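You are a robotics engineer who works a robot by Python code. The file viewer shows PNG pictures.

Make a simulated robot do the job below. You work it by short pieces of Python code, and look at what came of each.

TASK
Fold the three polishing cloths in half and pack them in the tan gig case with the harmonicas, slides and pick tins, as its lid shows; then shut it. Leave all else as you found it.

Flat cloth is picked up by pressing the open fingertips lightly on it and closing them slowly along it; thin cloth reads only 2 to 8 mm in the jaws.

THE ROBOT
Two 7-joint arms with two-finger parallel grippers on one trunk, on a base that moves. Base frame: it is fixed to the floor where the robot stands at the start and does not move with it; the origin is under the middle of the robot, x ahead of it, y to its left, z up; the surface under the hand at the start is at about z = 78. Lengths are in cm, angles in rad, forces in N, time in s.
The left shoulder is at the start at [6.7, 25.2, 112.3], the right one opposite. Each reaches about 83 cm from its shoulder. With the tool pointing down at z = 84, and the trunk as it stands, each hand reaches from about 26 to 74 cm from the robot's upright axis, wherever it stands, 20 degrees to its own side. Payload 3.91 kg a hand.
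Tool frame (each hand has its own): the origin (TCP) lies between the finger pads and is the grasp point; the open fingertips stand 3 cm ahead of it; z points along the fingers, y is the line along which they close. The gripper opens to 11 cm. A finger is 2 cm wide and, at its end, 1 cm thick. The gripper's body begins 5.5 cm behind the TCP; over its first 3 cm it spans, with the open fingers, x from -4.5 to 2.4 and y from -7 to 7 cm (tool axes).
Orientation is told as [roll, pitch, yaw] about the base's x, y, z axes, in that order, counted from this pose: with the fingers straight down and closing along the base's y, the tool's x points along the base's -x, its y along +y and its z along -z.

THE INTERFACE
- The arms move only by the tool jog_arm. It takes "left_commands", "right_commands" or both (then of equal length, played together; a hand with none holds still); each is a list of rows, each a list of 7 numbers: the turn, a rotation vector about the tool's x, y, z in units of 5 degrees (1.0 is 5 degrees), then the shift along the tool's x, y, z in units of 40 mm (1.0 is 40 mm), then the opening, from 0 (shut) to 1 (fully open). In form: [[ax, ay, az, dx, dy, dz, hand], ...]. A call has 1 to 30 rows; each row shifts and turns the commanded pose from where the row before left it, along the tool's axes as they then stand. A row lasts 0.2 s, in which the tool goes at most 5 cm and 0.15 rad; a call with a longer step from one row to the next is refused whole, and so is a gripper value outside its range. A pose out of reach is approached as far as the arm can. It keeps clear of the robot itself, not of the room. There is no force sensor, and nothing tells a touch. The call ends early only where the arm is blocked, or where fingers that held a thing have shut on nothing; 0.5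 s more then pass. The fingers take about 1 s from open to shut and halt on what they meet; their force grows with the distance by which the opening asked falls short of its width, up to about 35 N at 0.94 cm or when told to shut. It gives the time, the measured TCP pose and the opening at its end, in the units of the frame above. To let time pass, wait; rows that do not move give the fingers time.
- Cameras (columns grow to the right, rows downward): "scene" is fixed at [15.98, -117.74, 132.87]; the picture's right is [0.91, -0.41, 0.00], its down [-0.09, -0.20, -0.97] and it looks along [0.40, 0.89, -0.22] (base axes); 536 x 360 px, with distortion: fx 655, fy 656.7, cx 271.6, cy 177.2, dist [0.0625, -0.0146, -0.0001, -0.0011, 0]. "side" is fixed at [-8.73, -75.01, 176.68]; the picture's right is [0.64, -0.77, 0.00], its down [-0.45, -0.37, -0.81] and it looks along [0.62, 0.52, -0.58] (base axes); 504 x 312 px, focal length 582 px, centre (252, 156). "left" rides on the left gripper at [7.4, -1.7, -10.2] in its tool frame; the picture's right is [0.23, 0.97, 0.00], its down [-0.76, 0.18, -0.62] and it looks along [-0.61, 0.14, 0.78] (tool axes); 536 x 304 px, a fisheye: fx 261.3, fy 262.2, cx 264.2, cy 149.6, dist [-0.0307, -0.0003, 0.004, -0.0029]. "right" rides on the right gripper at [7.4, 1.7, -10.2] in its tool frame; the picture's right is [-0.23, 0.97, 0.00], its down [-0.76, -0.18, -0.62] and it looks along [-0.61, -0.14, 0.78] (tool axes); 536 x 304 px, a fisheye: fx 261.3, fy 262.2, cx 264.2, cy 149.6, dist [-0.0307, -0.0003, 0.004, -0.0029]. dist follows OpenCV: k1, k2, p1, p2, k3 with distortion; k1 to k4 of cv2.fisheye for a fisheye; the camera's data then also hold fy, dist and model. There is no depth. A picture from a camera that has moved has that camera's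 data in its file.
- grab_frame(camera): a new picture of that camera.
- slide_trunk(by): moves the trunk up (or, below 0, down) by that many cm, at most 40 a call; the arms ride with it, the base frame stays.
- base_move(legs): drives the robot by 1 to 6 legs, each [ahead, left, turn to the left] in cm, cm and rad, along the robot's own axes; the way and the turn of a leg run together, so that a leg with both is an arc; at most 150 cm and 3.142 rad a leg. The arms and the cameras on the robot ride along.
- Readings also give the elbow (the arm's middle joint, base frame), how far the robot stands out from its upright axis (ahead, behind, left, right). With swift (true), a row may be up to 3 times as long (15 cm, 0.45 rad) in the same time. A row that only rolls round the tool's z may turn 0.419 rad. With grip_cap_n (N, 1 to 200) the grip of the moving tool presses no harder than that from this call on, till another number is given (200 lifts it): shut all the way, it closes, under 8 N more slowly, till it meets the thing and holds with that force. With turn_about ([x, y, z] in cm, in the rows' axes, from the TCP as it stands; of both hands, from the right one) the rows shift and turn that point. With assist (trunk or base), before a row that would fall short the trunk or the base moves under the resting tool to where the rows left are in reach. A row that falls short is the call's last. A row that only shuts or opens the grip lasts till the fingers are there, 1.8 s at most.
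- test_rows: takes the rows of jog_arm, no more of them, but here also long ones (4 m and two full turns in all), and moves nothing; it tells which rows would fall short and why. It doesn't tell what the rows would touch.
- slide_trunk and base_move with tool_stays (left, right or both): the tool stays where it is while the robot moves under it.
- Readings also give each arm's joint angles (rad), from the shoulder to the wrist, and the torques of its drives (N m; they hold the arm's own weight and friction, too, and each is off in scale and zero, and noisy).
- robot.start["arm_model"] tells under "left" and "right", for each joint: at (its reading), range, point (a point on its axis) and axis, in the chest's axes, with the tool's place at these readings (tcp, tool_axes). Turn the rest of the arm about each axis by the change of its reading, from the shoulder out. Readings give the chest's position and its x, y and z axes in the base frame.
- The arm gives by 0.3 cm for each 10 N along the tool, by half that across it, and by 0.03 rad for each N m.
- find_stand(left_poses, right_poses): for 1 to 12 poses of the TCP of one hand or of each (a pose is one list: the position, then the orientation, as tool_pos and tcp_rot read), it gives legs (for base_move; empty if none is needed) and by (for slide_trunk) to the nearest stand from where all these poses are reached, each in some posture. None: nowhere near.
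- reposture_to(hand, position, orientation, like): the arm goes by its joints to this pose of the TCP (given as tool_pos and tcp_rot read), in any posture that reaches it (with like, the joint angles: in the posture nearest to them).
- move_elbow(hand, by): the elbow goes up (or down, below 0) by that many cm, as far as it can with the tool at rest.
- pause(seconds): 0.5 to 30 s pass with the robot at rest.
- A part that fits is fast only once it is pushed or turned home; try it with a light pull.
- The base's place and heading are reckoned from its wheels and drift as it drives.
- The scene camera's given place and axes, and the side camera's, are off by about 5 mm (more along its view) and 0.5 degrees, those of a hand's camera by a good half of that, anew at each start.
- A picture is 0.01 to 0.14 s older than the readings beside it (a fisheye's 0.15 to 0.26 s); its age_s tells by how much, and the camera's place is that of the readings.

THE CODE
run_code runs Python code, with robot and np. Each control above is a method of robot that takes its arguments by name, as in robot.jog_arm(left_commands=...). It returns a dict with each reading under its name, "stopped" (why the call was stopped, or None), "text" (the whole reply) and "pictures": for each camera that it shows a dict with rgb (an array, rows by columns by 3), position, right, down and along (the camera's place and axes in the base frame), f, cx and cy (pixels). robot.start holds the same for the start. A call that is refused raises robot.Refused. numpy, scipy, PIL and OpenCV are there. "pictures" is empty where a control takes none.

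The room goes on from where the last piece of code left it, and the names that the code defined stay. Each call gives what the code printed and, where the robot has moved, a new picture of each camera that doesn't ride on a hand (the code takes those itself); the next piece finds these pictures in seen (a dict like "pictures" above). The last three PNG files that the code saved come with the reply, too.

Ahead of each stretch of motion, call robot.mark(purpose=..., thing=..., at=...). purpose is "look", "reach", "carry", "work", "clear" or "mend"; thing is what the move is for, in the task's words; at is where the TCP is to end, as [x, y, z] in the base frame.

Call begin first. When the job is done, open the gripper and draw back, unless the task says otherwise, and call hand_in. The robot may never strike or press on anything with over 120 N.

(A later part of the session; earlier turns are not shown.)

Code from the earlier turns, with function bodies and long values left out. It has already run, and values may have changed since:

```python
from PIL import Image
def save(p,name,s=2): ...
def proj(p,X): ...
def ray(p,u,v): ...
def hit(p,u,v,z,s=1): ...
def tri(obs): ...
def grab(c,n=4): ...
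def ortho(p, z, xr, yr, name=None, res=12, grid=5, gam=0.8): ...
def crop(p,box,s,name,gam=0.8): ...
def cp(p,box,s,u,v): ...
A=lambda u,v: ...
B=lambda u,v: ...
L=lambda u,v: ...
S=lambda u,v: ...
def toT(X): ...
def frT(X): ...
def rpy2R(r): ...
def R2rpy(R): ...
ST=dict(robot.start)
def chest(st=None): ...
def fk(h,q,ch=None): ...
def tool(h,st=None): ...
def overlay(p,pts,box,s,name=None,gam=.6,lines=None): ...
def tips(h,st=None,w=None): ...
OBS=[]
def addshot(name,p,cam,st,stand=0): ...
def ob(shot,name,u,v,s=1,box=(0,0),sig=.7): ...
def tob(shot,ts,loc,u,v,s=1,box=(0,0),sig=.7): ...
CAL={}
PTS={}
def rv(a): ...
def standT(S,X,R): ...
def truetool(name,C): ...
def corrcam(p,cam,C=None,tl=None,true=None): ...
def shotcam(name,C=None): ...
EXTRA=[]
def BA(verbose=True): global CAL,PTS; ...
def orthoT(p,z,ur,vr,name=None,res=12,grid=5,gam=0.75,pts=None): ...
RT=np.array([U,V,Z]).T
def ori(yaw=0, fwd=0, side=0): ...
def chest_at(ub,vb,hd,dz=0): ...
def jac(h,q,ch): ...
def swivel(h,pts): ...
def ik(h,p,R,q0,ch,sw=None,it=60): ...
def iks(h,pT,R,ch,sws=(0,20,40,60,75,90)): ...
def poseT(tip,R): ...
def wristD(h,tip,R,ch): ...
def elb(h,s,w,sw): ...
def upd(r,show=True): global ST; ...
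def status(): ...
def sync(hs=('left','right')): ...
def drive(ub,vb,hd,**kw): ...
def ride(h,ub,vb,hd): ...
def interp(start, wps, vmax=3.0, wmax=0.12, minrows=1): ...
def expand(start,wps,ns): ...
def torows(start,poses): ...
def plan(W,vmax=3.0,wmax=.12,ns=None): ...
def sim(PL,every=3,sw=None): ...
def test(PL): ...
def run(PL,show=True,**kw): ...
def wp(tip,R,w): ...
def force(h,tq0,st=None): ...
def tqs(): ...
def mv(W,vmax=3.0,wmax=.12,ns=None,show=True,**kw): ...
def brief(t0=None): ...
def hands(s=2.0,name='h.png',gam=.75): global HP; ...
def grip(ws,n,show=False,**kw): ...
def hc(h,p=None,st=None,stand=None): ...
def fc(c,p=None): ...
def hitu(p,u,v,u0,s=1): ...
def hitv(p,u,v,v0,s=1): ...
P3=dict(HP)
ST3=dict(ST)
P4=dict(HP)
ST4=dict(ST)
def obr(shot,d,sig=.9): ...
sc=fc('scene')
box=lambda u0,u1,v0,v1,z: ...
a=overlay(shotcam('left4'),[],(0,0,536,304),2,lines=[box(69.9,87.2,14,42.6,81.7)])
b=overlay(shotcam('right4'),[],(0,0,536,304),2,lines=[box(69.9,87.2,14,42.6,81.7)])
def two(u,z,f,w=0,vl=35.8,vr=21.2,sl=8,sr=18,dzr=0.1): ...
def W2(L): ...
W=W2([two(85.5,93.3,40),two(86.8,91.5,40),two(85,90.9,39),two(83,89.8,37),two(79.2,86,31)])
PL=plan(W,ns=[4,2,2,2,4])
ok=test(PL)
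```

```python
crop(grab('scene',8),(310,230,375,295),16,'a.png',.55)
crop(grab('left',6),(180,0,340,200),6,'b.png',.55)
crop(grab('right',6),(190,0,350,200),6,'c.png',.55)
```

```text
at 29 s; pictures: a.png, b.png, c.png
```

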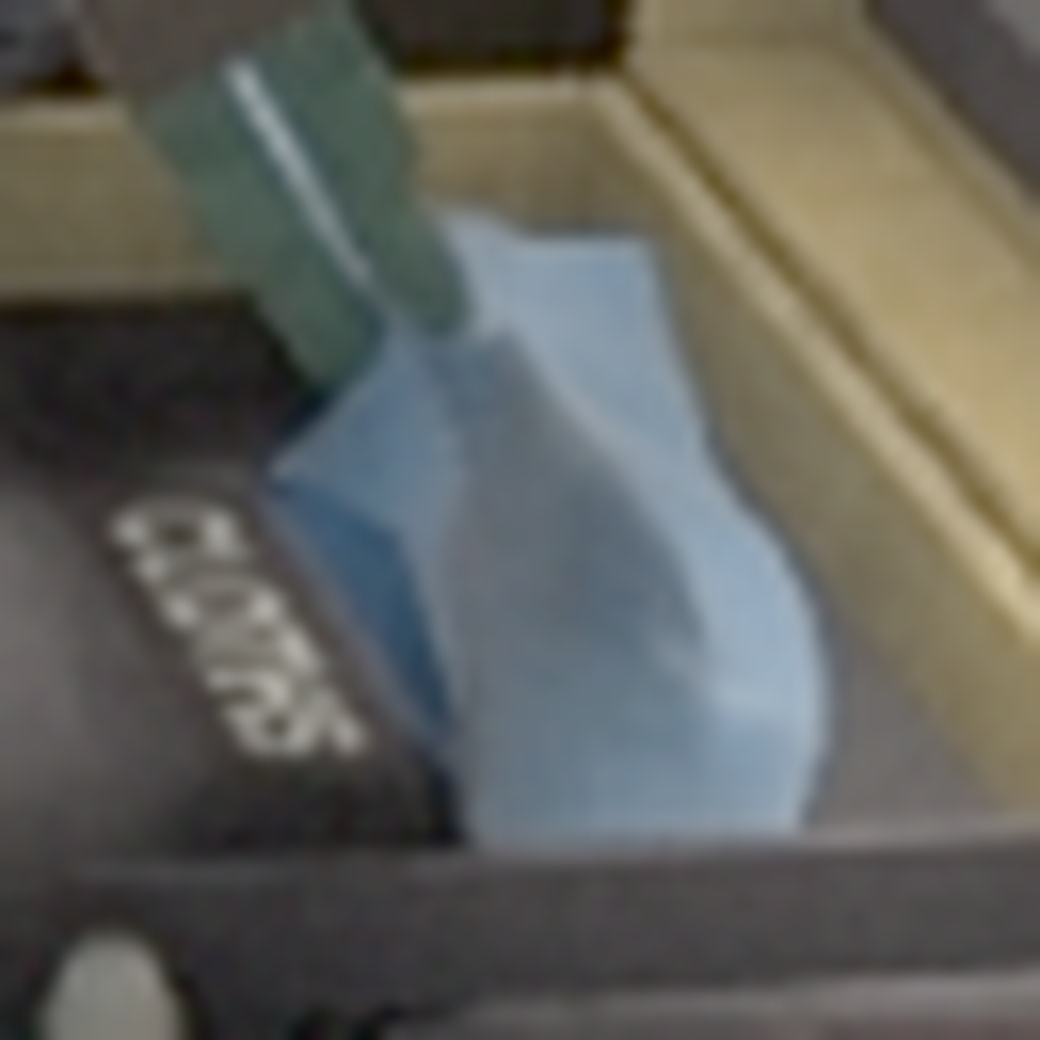

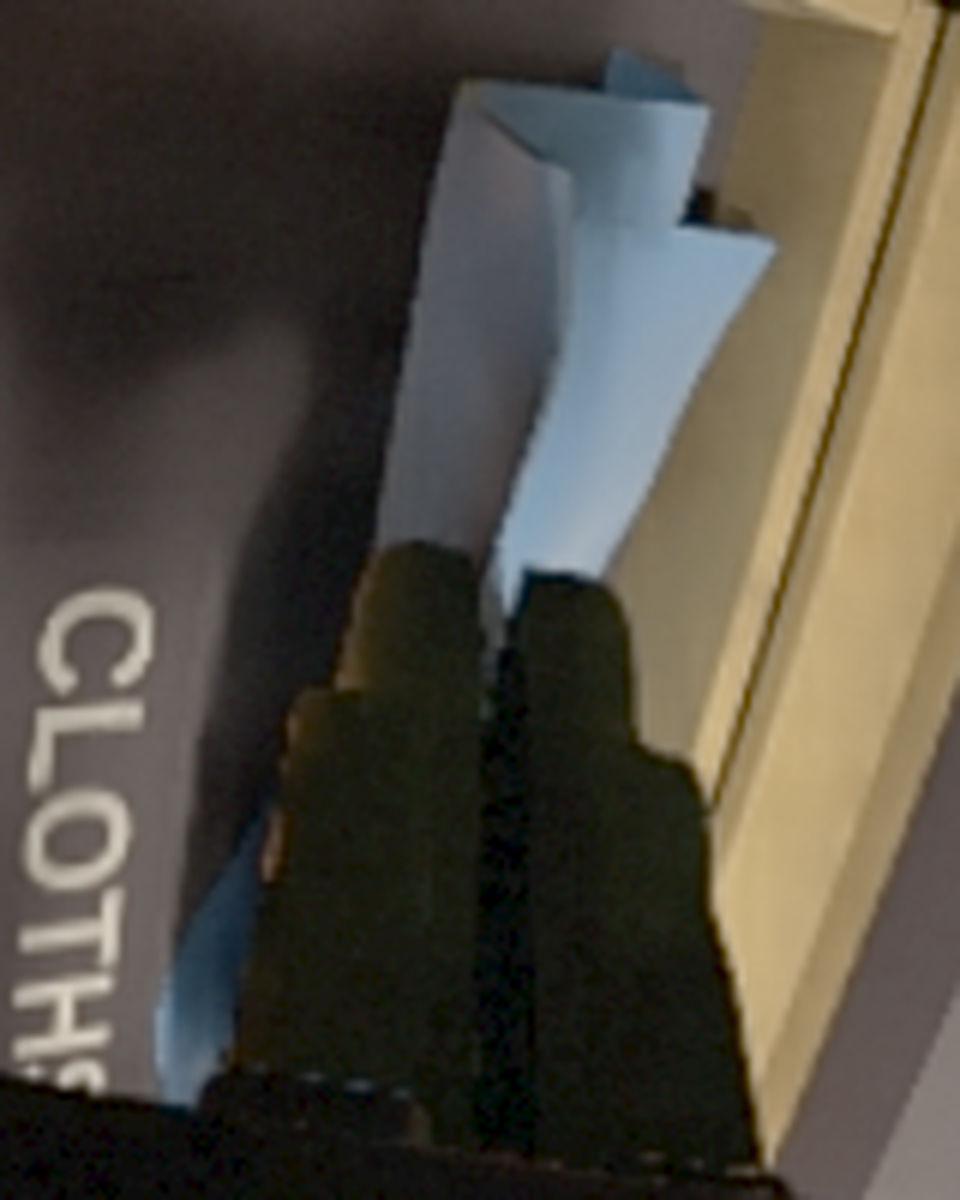

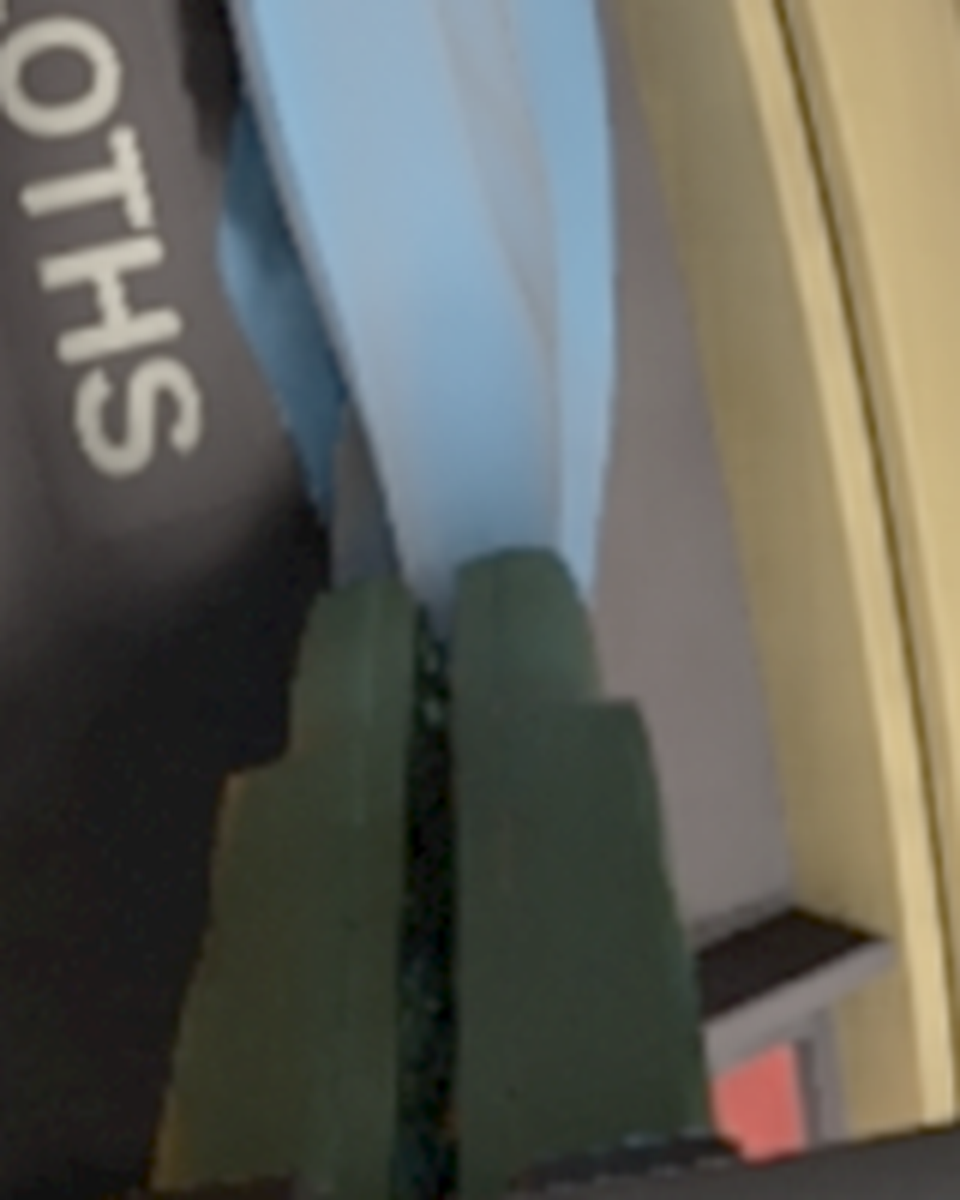

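```python
W=W2([two(75,83.2,25),two(72.8,80.4,20)])
PL=plan(W,ns=[4,3]);sim(PL,4);ok=test(PL)
if ok: run(PL)
hands(gam=.6);crop(grab('scene',6),(265,220,385,310),10,'a.png',.55)
```

```text
left 0 tcp [77. 35. 88.] elbow [ 37.  37. 109.] wrist [ 67.  33. 104.] [ 1.96  0.58 -1.66  1.24  1.23 -0.96 -1.19] 
left 4 tcp [73. 35. 85.] elbow [ 36.  37. 109.] wrist [ 66.  33. 102.] [ 1.94  0.63 -1.69  1.32  1.25 -1.02 -1.18] 
left 6 tcp [72. 35. 83.] elbow [ 36.  37. 108.] wrist [ 65.  33. 101.] [ 1.92  0.63 -1.71  1.32  1.26 -1.04 -1.19] 
right 0 tcp [77. 20. 88.] elbow [ 65. -15. 112.] wrist [ 68.  14. 104.] [ 2.09 -0.14 -1.95  1.04 -1.93  1.    0.2 ] 
right 4 tcp [73. 20. 85.] elbow [ 65. -15. 111.] wrist [ 66.  14. 102.] [ 2.04 -0.15 -1.94  1.08 -1.9   0.99  0.23] 
right 6 tcp [72. 20. 83.] elbow [ 65. -15. 110.] wrist [ 66.  14. 100.] [ 2.01 -0.15 -1.93  1.07 -1.88  0.98  0.23] 
every row is in reach
t 30.9 base [ 22.13 -15.56] 25.4 chest [ 26.75 -13.78 113.34] out [70.0, 30.0, 49.0, 32.0]
  left tcp [71.84 35.3  83.22] tip [72.86 35.73 80.43] err [ 0.05 -0.08  0.03] 0.22 w 0.22 elbow [ 35.8  37.4 108.4] sw 7 
     q [1.934, 0.628, -1.723, 1.319, 1.264, -1.042, -1.182] tq [19.22, 1.16, 7.61, 0.02, -0.18, 0.26, 0.01]
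  right tcp [71.85 20.29 83.13] tip [72.82 21.2  80.44] err [ 0.03  0.02 -0.05] 0.32 w 0.22 elbow [ 65.  -14.9 109.6] sw 16 
     q [2.004, -0.15, -1.922, 1.068, -1.878, 0.988, 0.22] tq [19.28, -1.36, 5.41, -0.19, -0.29, -0.14, -0.05]
at 31 s; pictures: scene, side, h.png, a.png
```

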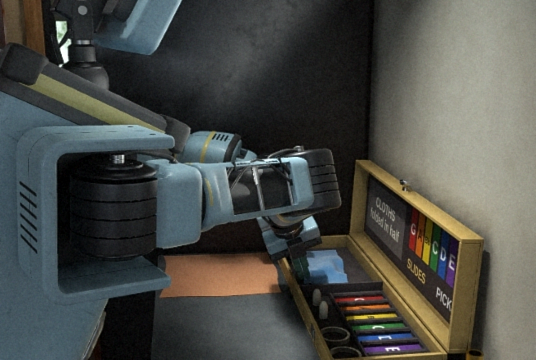

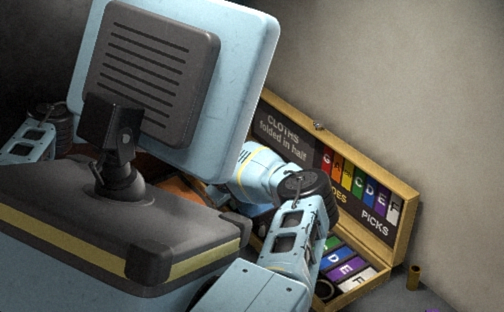

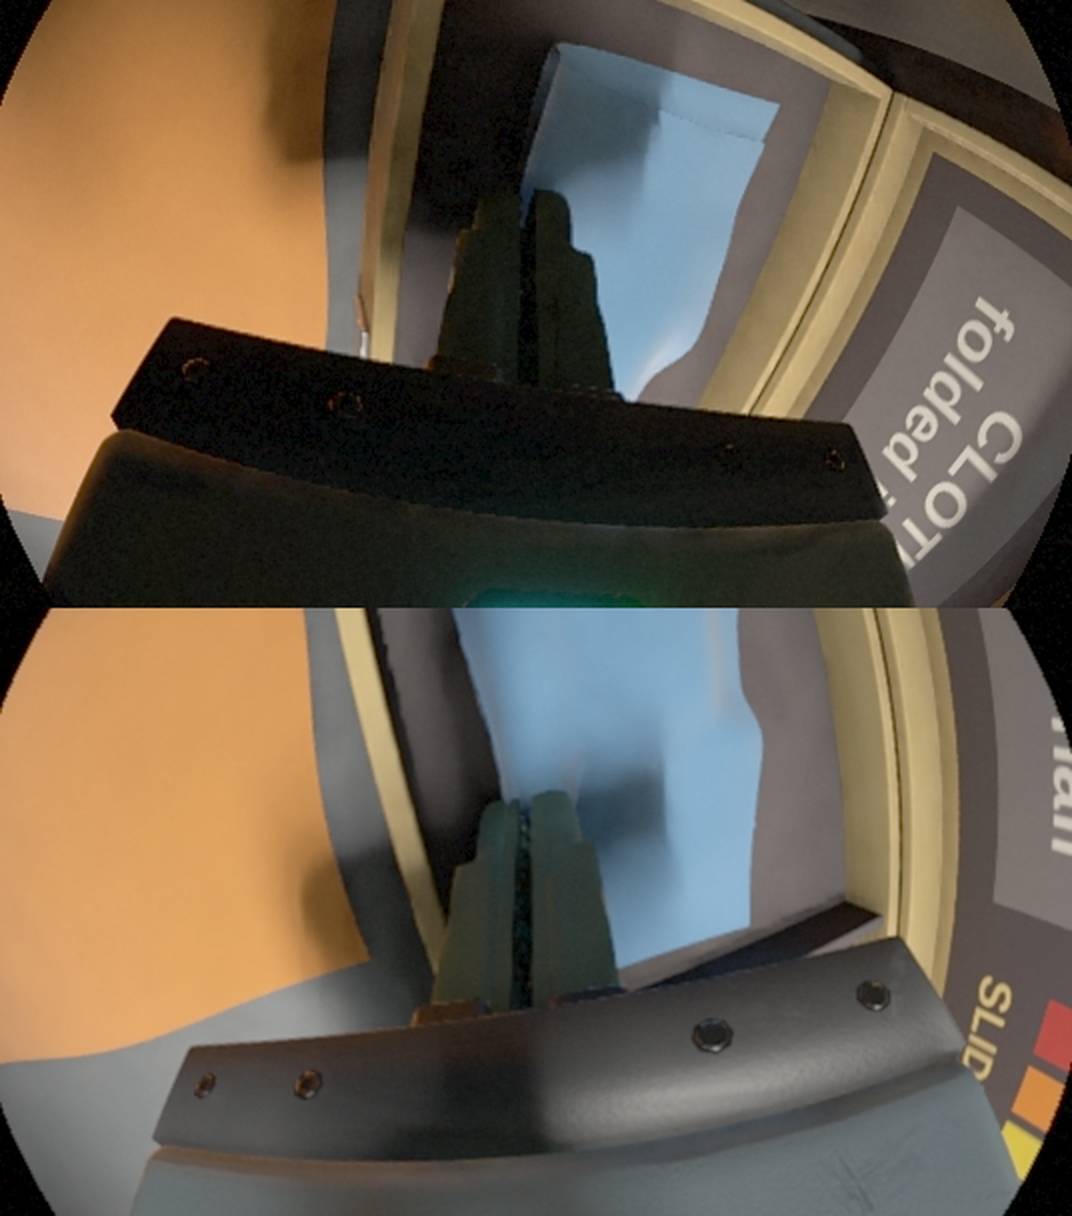

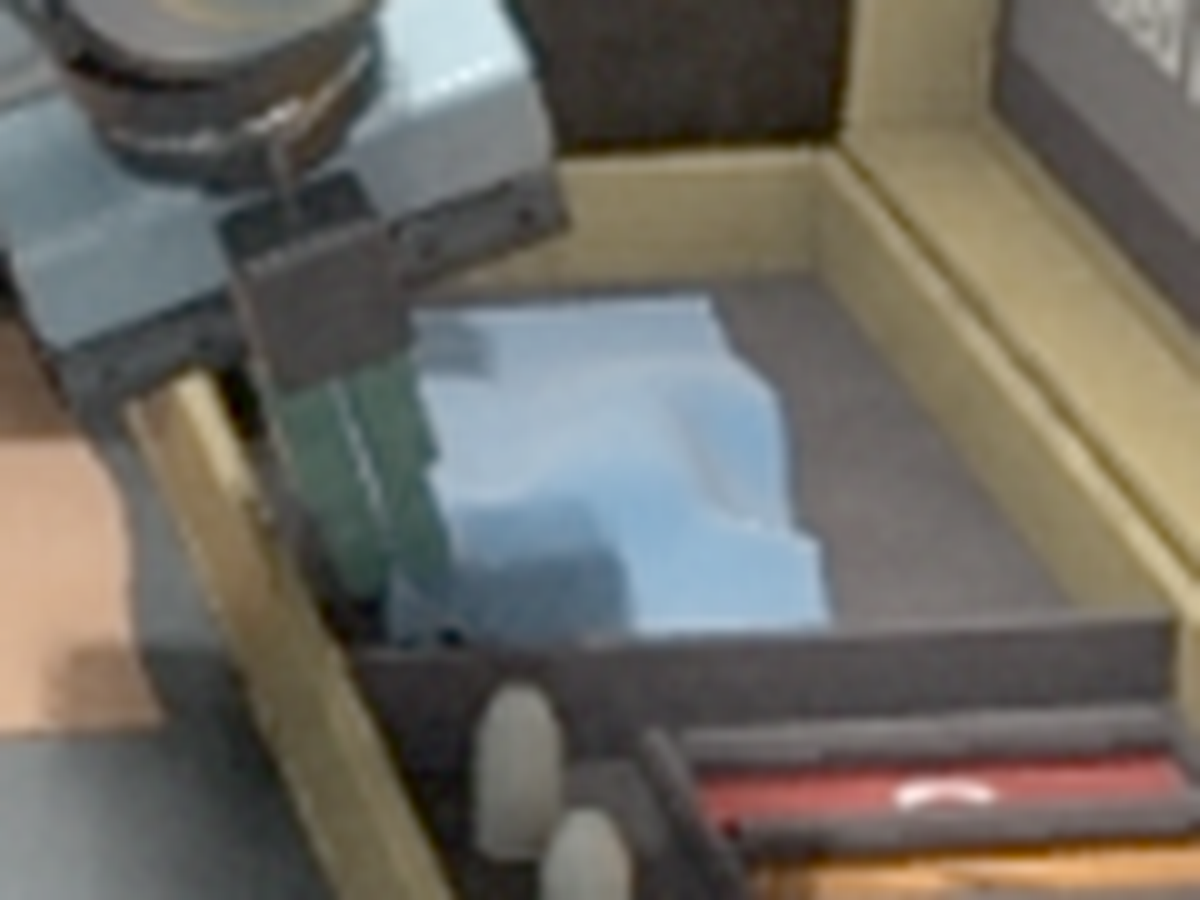

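```python
HP={c:grab(c,5) for c in['left','right']}
a=orthoT(hc('left'),79.0,(68,90),(11,46),res=30,gam=.6);b=orthoT(hc('right'),79.0,(68,90),(11,46),res=30,gam=.6)
Image.fromarray(np.vstack([a,b])).save('b.png')
orthoT(fc('scene',grab('scene',6)),79.0,(68,90),(11,46),'a.png',res=30,gam=.6)
crop(HP['left'],(240,0,420,210),6,'c.png',.6)
```

```text
at 31 s; pictures: b.png, a.png, c.png
```

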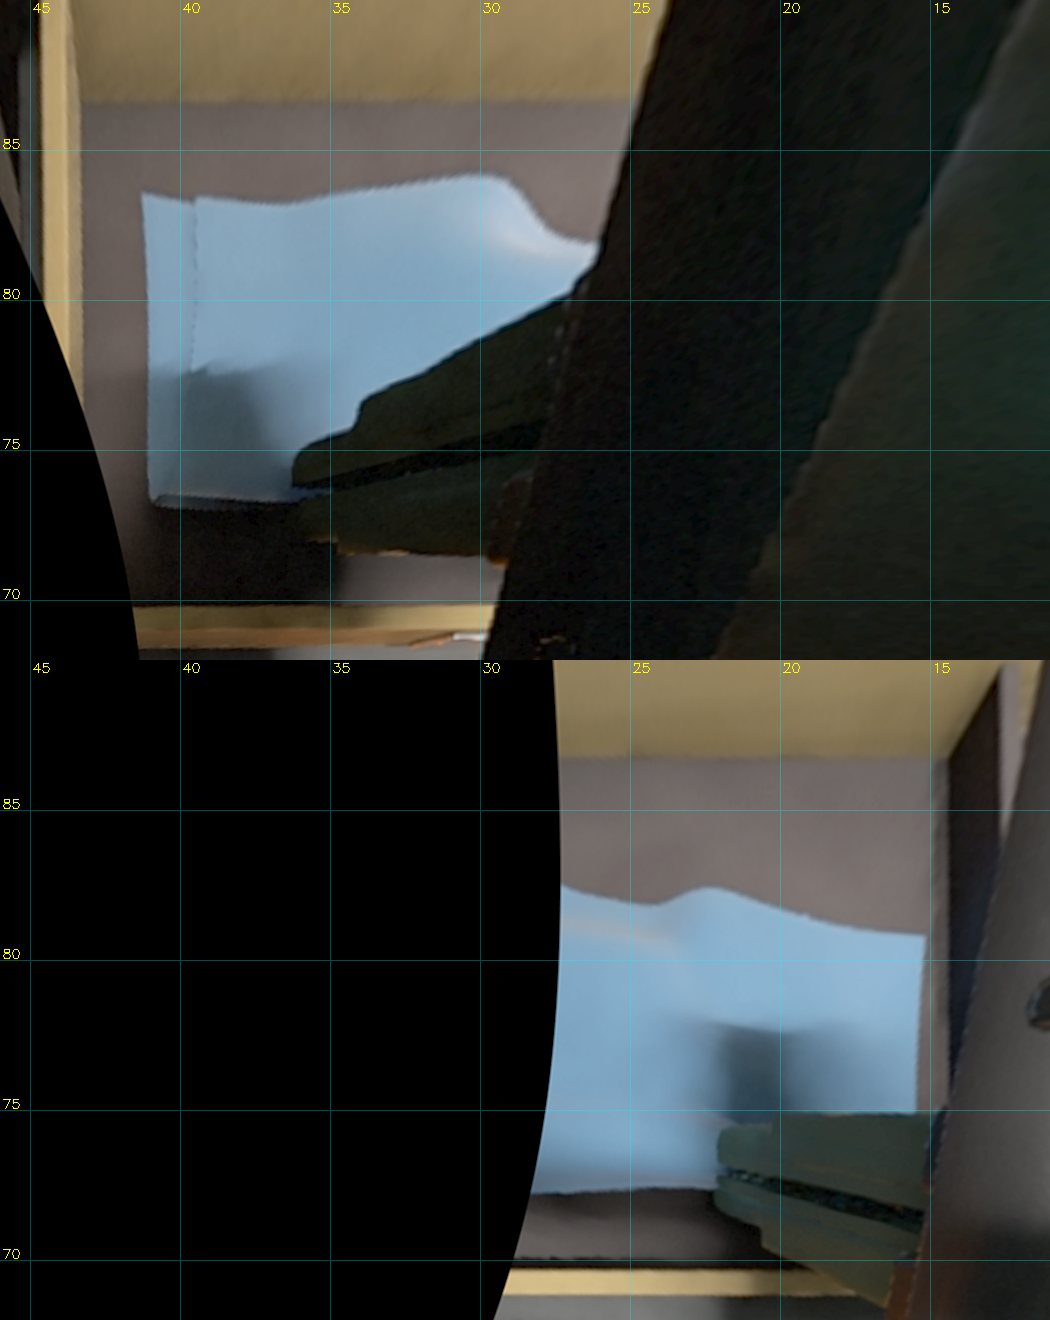

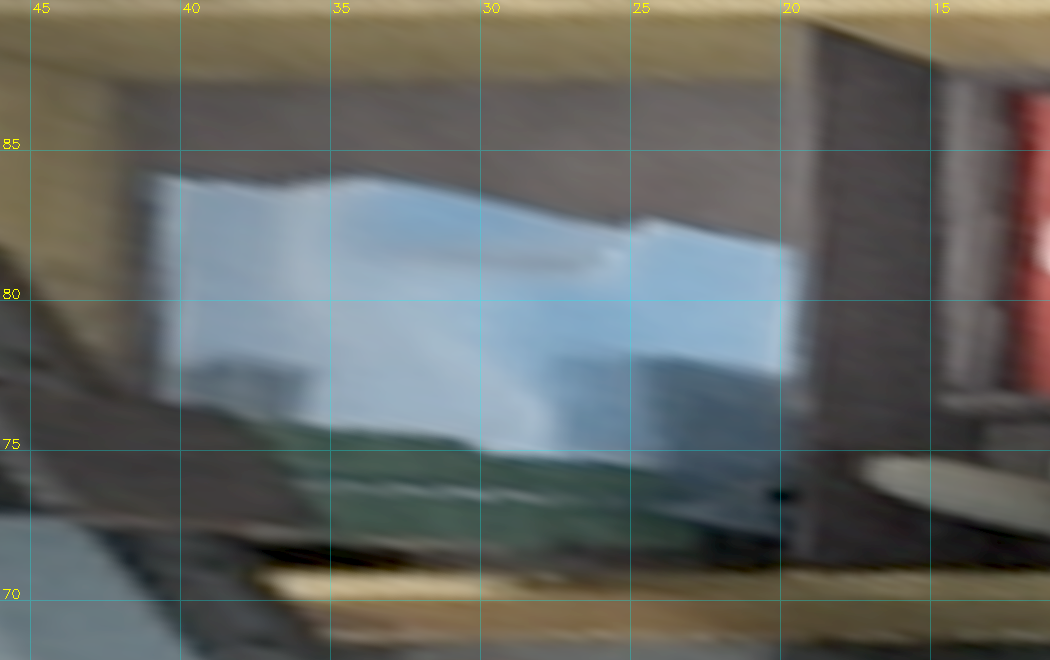

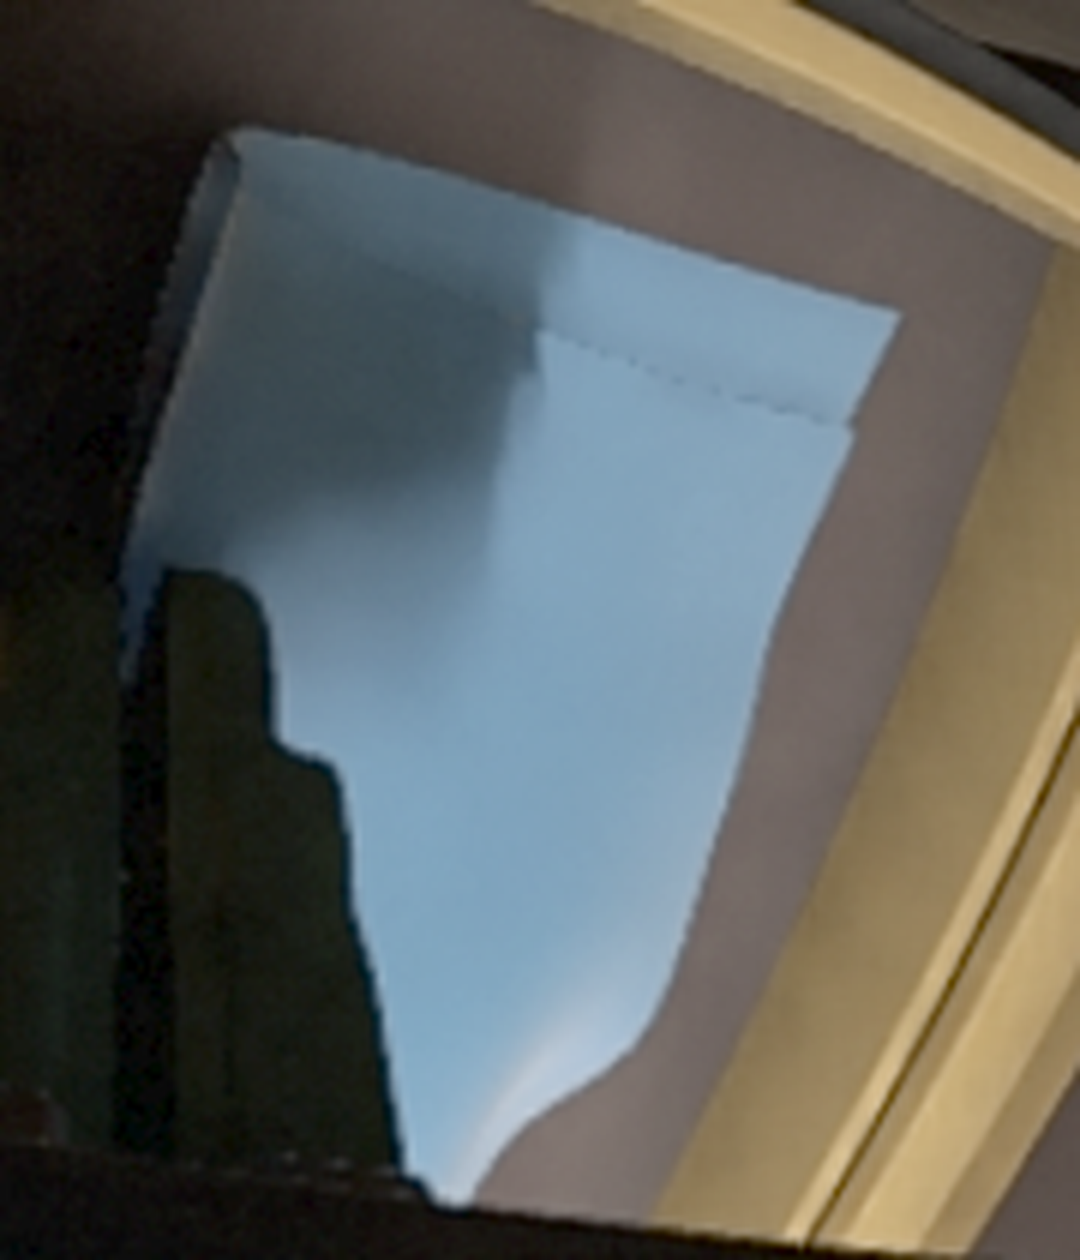

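```python
def boxpts(x,y,z,d=.7):
    ax=[np.linspace(a,b,max(2,int(np.ceil((b-a)/d))+1)) for a,b in(x,y,z)];G=np.stack(np.meshgrid(*ax,indexing='ij'),-1)
    m=np.zeros(G.shape[:3],bool);m[[0,-1]]=1;m[:,[0,-1]]=1;m[:,:,[0,-1]]=1;return G[m]
def gparts(h,w):
    P={};s=-1 if h=='left' else 1
    P['finger']=np.vstack([boxpts((-1,1),sorted((k*w/2,k*(w/2+t))),z,.4) for k in(1,-1) for t,z in((1,(.3,3)),(1.6,(-5.5,.3)))])
    P['body']=np.vstack([boxpts((-4.5,2.4),(-7,7),(-8.5,-5.5)),boxpts((-3.5,3.5),(-7,7),(-12,-8.5))])
    P['cam']=boxpts((5.4,9.7),(s*1.7-2.2,s*1.7+2.2),(-13.5,-8.5))
    d=np.random.default_rng(0).normal(size=(300,3));P['wrist']=d/np.linalg.norm(d,axis=1)[:,None]*6+[0,0,-19]
    return P
ENV={'table':((40.6,94),(-61.5,45.5),(74,78.15)),'floor':((69,88),(-17.8,44.2),(78,78.85)),'front':((69,69.9),(-17.8,44.2),(78,81.6)),'back':((87.2,92),(-17.8,44.2),(78,81.6)),'cl':((69,88),(43.3,44.2),(78,81.6)),'cr':((69,88),(-17.8,-16.9),(78,81.6)),
 'div':((69,88),(13.5,14.3),(78,81.1)),'lid':((88.4,93),(-17.8,44.2),(81.6,92)),'lid2':((89.1,93),(-17.8,44.2),(92,100.7)),'knob':((89.8,91.8),(11.8,13.8),(100.7,103.4)),'wallL':((26.5,100),(46.5,60),(0,200)),'wallB':((93.7,100),(-200,60),(0,200)),
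 'peg1':((72.1,73.3),(9.1,10.3),(78,82)),'peg2':((72.1,73.3),(3.1,4.3),(78,82))}
def bdist(X,b):
    b=np.array(b);d=np.maximum(b[:,0]-X,X-b[:,1]);return (np.linalg.norm(np.maximum(d,0),axis=1)+np.minimum(d.max(1),0)).min()
def clear(PL,lim=1.5,skip=()):
    from scipy.spatial import cKDTree
    best={};allp={}
    for h in PL:
        for i,(p,R,g) in enumerate(PL[h]):
            for n,X in gparts(h,g*11).items():
                Y=(X@R.T+p)@RT;allp.setdefault((h,i),[]).append(Y)
                for e,b in ENV.items():
                    if e in skip: continue
                    d=bdist(Y,b)
                    if d<best.get((h,n,e),(lim,))[0]: best[h,n,e]=(round(float(d),2),i)
    if len(PL)==2:
        dd=[cKDTree(np.vstack(allp['left',i])).query(np.vstack(allp['right',i]))[0].min() for i in range(len(PL['left']))];print('hand-hand min %.1f'%min(dd))
    for k,v in best.items(): print('  near',k,v)
out=[two(72,83.5,20),two(69,88,20),two(64,92,20),two(62.5,93.3,20)]
W=W2(out);PL=plan(W,ns=[3,3,3,2]);sim(PL,4);test(PL);clear(PL)
back=[two(66,91.6,22),two(72,90,25),two(78,86.5,28),two(82.5,83,30),two(84.8,80.2,30)]
PL2=plan(W2(out+back),ns=[3,3,3,2,2,3,3,3,3]);sim(PL2,30);clear(PL2)
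```

```text
left 0 tcp [72. 35. 84.] elbow [ 35.  38. 109.] wrist [ 65.  33. 102.] [ 1.95  0.64 -1.72  1.34  1.27 -1.06 -1.18] 
left 4 tcp [69. 35. 89.] elbow [ 33.  39. 111.] wrist [ 63.  33. 107.] [ 2.04  0.74 -1.7   1.51  1.3  -1.15 -1.15] 
left 8 tcp [63. 35. 95.] elbow [ 27.  42. 114.] wrist [ 57.  33. 112.] [ 2.14  0.93 -1.67  1.77  1.33 -1.26 -1.1 ] 
left 10 tcp [61. 35. 96.] elbow [ 26.  42. 114.] wrist [ 55.  33. 114.] [ 2.16  0.97 -1.67  1.82  1.35 -1.29 -1.1 ] 
right 0 tcp [72. 20. 84.] elbow [ 65. -15. 110.] wrist [ 65.  14. 101.] [ 2.03 -0.14 -1.91  1.1  -1.88  1.    0.23] 
right 4 tcp [69. 20. 89.] elbow [ 66. -15. 114.] wrist [ 63.  14. 106.] [ 2.12 -0.13 -1.87  1.22 -1.84  1.09  0.3 ] 
right 8 tcp [63. 20. 95.] elbow [ 65. -15. 118.] wrist [ 57.  14. 112.] [ 2.24 -0.15 -1.8   1.38 -1.8   1.2   0.44] 
right 10 tcp [62. 20. 96.] elbow [ 64. -15. 118.] wrist [ 55.  14. 113.] [ 2.26 -0.16 -1.78  1.41 -1.79  1.23  0.46] 
every row is in reach
hand-hand min 2.0
  near ('left', 'finger', 'front') (1.42, 0)
  near ('right', 'finger', 'front') (1.45, 0)
left 0 tcp [72. 35. 84.] elbow [ 35.  38. 109.] wrist [ 65.  33. 102.] [ 1.95  0.64 -1.72  1.34  1.27 -1.06 -1.18] 
left 24 tcp [83. 35. 83.] elbow [ 44.  29. 106.] wrist [74. 33. 99.] [ 1.86  0.27 -1.62  0.68  1.36 -0.84 -1.47] 
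right 0 tcp [72. 20. 84.] elbow [ 65. -15. 110.] wrist [ 65.  14. 101.] [ 2.03 -0.14 -1.91  1.1  -1.88  1.    0.23] 
right 24 tcp [83. 20. 83.] elbow [ 63. -13. 107.] wrist [74. 14. 98.] [ 1.92 -0.23 -1.94  0.61 -1.88  0.85 -0.12] 
hand-hand min 2.0
  near ('left', 'finger', 'front') (1.42, 0)
  near ('left', 'finger', 'table') (1.43, 24)
  near ('left', 'finger', 'floor') (0.73, 24)
  near ('left', 'finger', 'back') (1.46, 24)
  near ('left', 'body', 'lid') (1.43, 24)
  near ('right', 'finger', 'front') (1.45, 0)
  near ('right', 'finger', 'table') (1.38, 24)
  near ('right', 'finger', 'floor') (0.68, 24)
  near ('right', 'finger', 'back') (1.38, 24)
  near ('right', 'body', 'div') (1.5, 24)
  near ('right', 'body', 'lid') (0.88, 24)
at 31 s; pictures: scene, side
```

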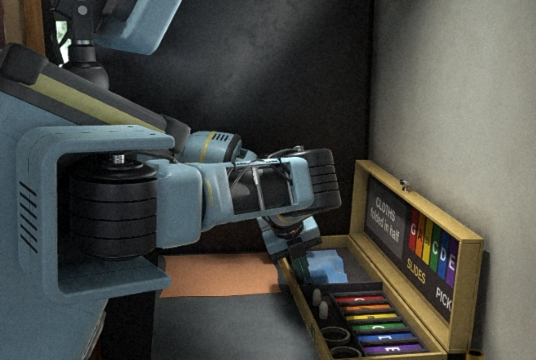

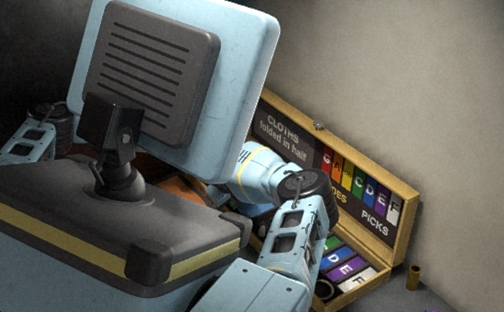

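```python
out=[two(72,85,14),two(68,91,5),two(64.5,94.6,0),two(64,92.3,0)]
back=[two(68,90.6,6),two(71.5,88.8,12),two(77,85.8,22),two(82,82.6,32),two(84.4,80.5,34)]
PL2=plan(W2(out+back),ns=[3,3,3,2,2,2,3,3,3]);sim({'left':PL2['left']},2);clear(PL2);ok=test(PL2)
if ok:
    robot.mark(purpose='mend',thing='blue polishing cloth',at=out[-1][1][0].tolist())
    run({h:PL2[h][:11] for h in PL2})
hands(gam=.6);crop(grab('scene',6),(225,190,345,310),9,'a.png',.55)
```

```text
left 0 tcp [72. 35. 85.] elbow [ 36.  37. 109.] wrist [ 66.  33. 103.] [ 1.96  0.62 -1.72  1.31  1.31 -1.1  -1.21] 
left 2 tcp [71. 35. 88.] elbow [ 37.  37. 111.] wrist [ 67.  33. 106.] [ 2.02  0.61 -1.71  1.3   1.38 -1.22 -1.26] 
left 4 tcp [69. 35. 92.] elbow [ 36.  38. 113.] wrist [ 66.  33. 111.] [ 2.1   0.63 -1.7   1.34  1.46 -1.38 -1.28] 
left 6 tcp [67. 35. 95.] elbow [ 35.  38. 115.] wrist [ 66.  33. 114.] [ 2.16  0.66 -1.7   1.38  1.51 -1.51 -1.29] 
left 8 tcp [64. 35. 98.] elbow [ 34.  38. 116.] wrist [ 64.  33. 116.] [ 2.21  0.69 -1.69  1.42  1.56 -1.6  -1.29] 
left 10 tcp [64. 35. 95.] elbow [ 34.  39. 115.] wrist [ 64.  33. 114.] [ 2.18  0.71 -1.71  1.45  1.53 -1.56 -1.27] 
left 12 tcp [68. 35. 94.] elbow [ 35.  38. 114.] wrist [ 66.  33. 112.] [ 2.13  0.65 -1.7   1.37  1.48 -1.44 -1.28] 
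left 14 tcp [71. 35. 92.] elbow [ 37.  37. 113.] wrist [ 67.  33. 110.] [ 2.08  0.61 -1.69  1.3   1.43 -1.31 -1.28] 
left 16 tcp [74. 35. 90.] elbow [ 38.  36. 111.] wrist [ 68.  33. 107.] [ 2.03  0.57 -1.68  1.22  1.37 -1.16 -1.27] 
left 18 tcp [77. 35. 87.] elbow [ 39.  35. 109.] wrist [ 69.  33. 104.] [ 1.97  0.51 -1.67  1.13  1.31 -1.01 -1.27] 
left 20 tcp [80. 35. 85.] elbow [ 40.  34. 107.] wrist [ 70.  33. 101.] [ 1.91  0.45 -1.66  1.02  1.26 -0.85 -1.27] 
left 22 tcp [82. 35. 84.] elbow [ 42.  32. 106.] wrist [72. 33. 99.] [ 1.87  0.39 -1.65  0.9   1.27 -0.79 -1.32] 
left 23 tcp [83. 35. 83.] elbow [ 42.  31. 106.] wrist [72. 33. 99.] [ 1.86  0.36 -1.64  0.84  1.28 -0.77 -1.35] 
hand-hand min 2.0
  near ('left', 'finger', 'floor') (0.98, 23)
  near ('right', 'finger', 'floor') (0.93, 23)
  near ('right', 'body', 'div') (1.13, 23)
every row is in reach
t 33.6 base [ 22.13 -15.56] 25.4 chest [ 26.71 -13.8  113.55] out [65.0, 30.0, 51.0, 31.0]
  left tcp [64.02 35.3  95.28] tip [64.02 35.73 92.31] err [ 0.02 -0.08  0.01] 0.08 w 0.22 elbow [ 33.8  38.7 115.1] sw 5 
     q [2.157, 0.703, -1.688, 1.45, 1.52, -1.573, -1.271] tq [18.76, 0.78, 7.64, -1.07, -0.64, -0.1, 0.08]
  right tcp [64.11 20.26 95.21] tip [64.11 21.19 92.36] err [ 0.11 -0.01 -0.04] 0.11 w 0.2 elbow [ 66.2 -16.3 115.1] sw 8 
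     q [2.138, -0.091, -1.67, 1.21, -1.51, 1.19, 0.178] tq [18.26, 0.48, 5.98, -0.3, 0.18, 0.28, -0.08]
at 36 s; pictures: scene, side, h.png, a.png
```

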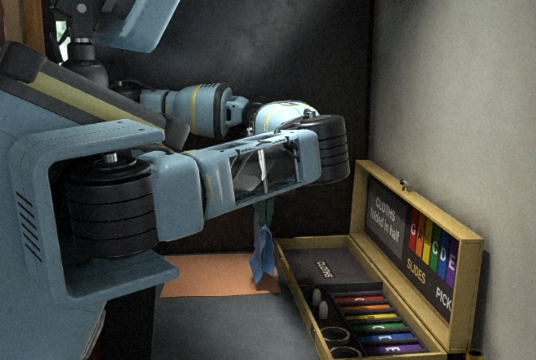

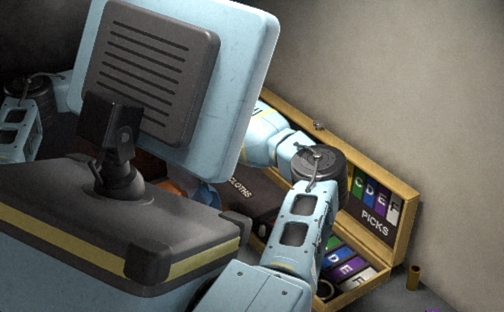

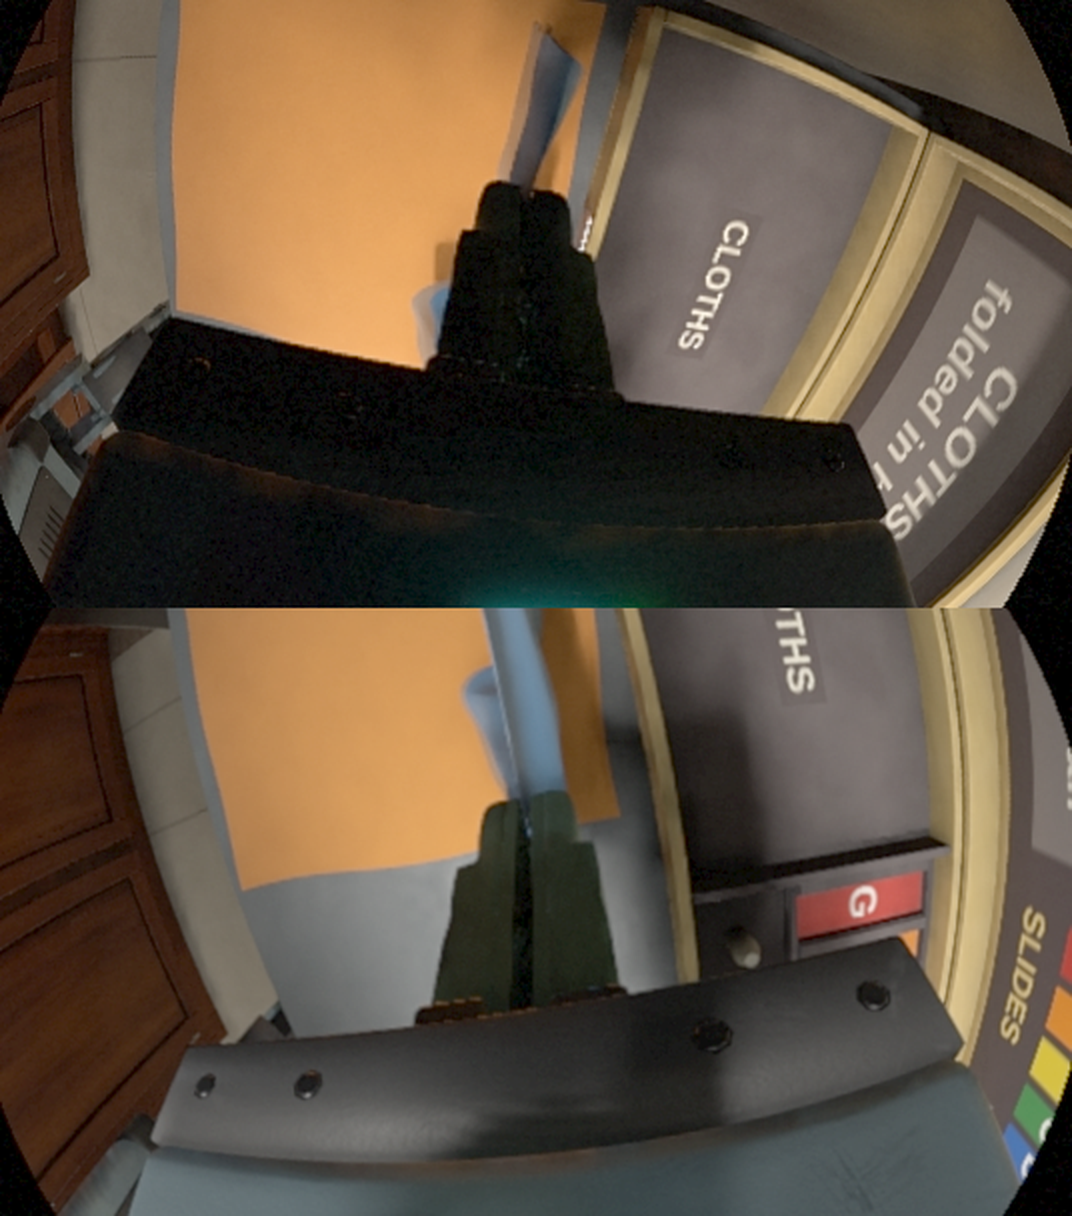

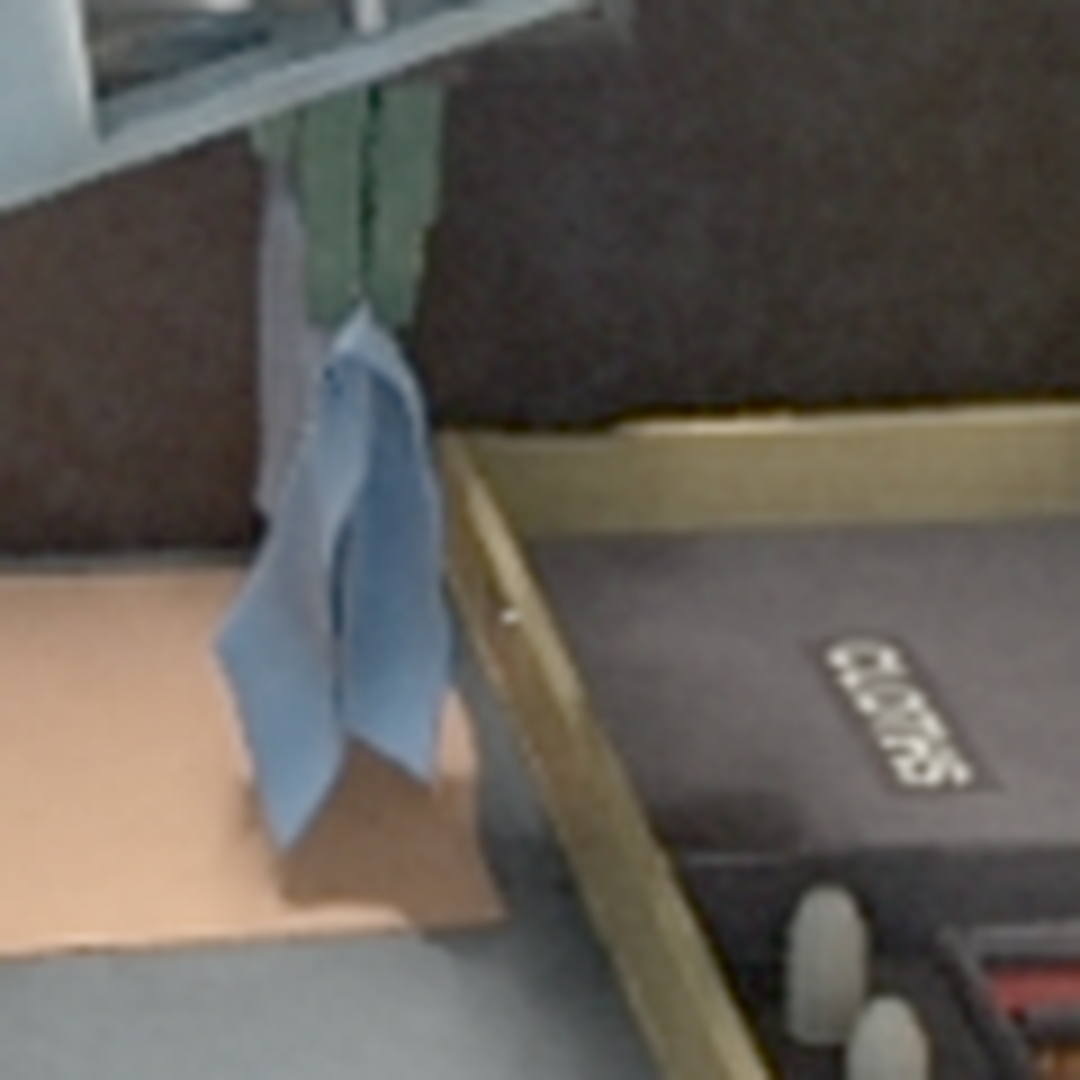

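```python
robot.mark(purpose='carry',thing='blue polishing cloth',at=back[-1][1][0].tolist())
run({h:PL2[h][11:] for h in PL2})
hands(gam=.6);crop(grab('scene',6),(265,220,385,310),10,'a.png',.55)
def bay(z=79.0,name='b.png'):
    a=orthoT(hc('left'),z,(68,90),(11,46),res=28,gam=.55);b=orthoT(hc('right'),z,(68,90),(11,46),res=28,gam=.55)
    Image.fromarray(np.vstack([a,b])).save(name)
bay()
```

```text
t 38.7 base [ 22.13 -15.56] 25.4 chest [ 26.72 -13.78 113.39] out [79.0, 30.0, 40.0, 32.0]
  left tcp [82.73 35.41 82.95] tip [84.38 35.83 80.48] err [-0.01  0.02 -0.01] 0.19 w 0.22 elbow [ 42.2  31.1 105.4] sw 1 
     q [1.84, 0.354, -1.6, 0.829, 1.255, -0.785, -1.365] tq [22.06, 0.8, 5.57, 0.72, -0.3, 0.57, 0.06]
  right tcp [82.85 20.3  82.95] tip [84.44 21.23 80.58] err [ 0.04  0.03 -0.02] 0.07 w 0.2 elbow [ 63.5 -13.4 107.5] sw 19 
     q [1.941, -0.215, -1.99, 0.705, -1.977, 0.852, 0.017] tq [20.46, -0.87, 3.31, -1.04, -0.49, -0.18, -0.04]
at 39 s; pictures: scene, side, h.png, a.png, b.png
```

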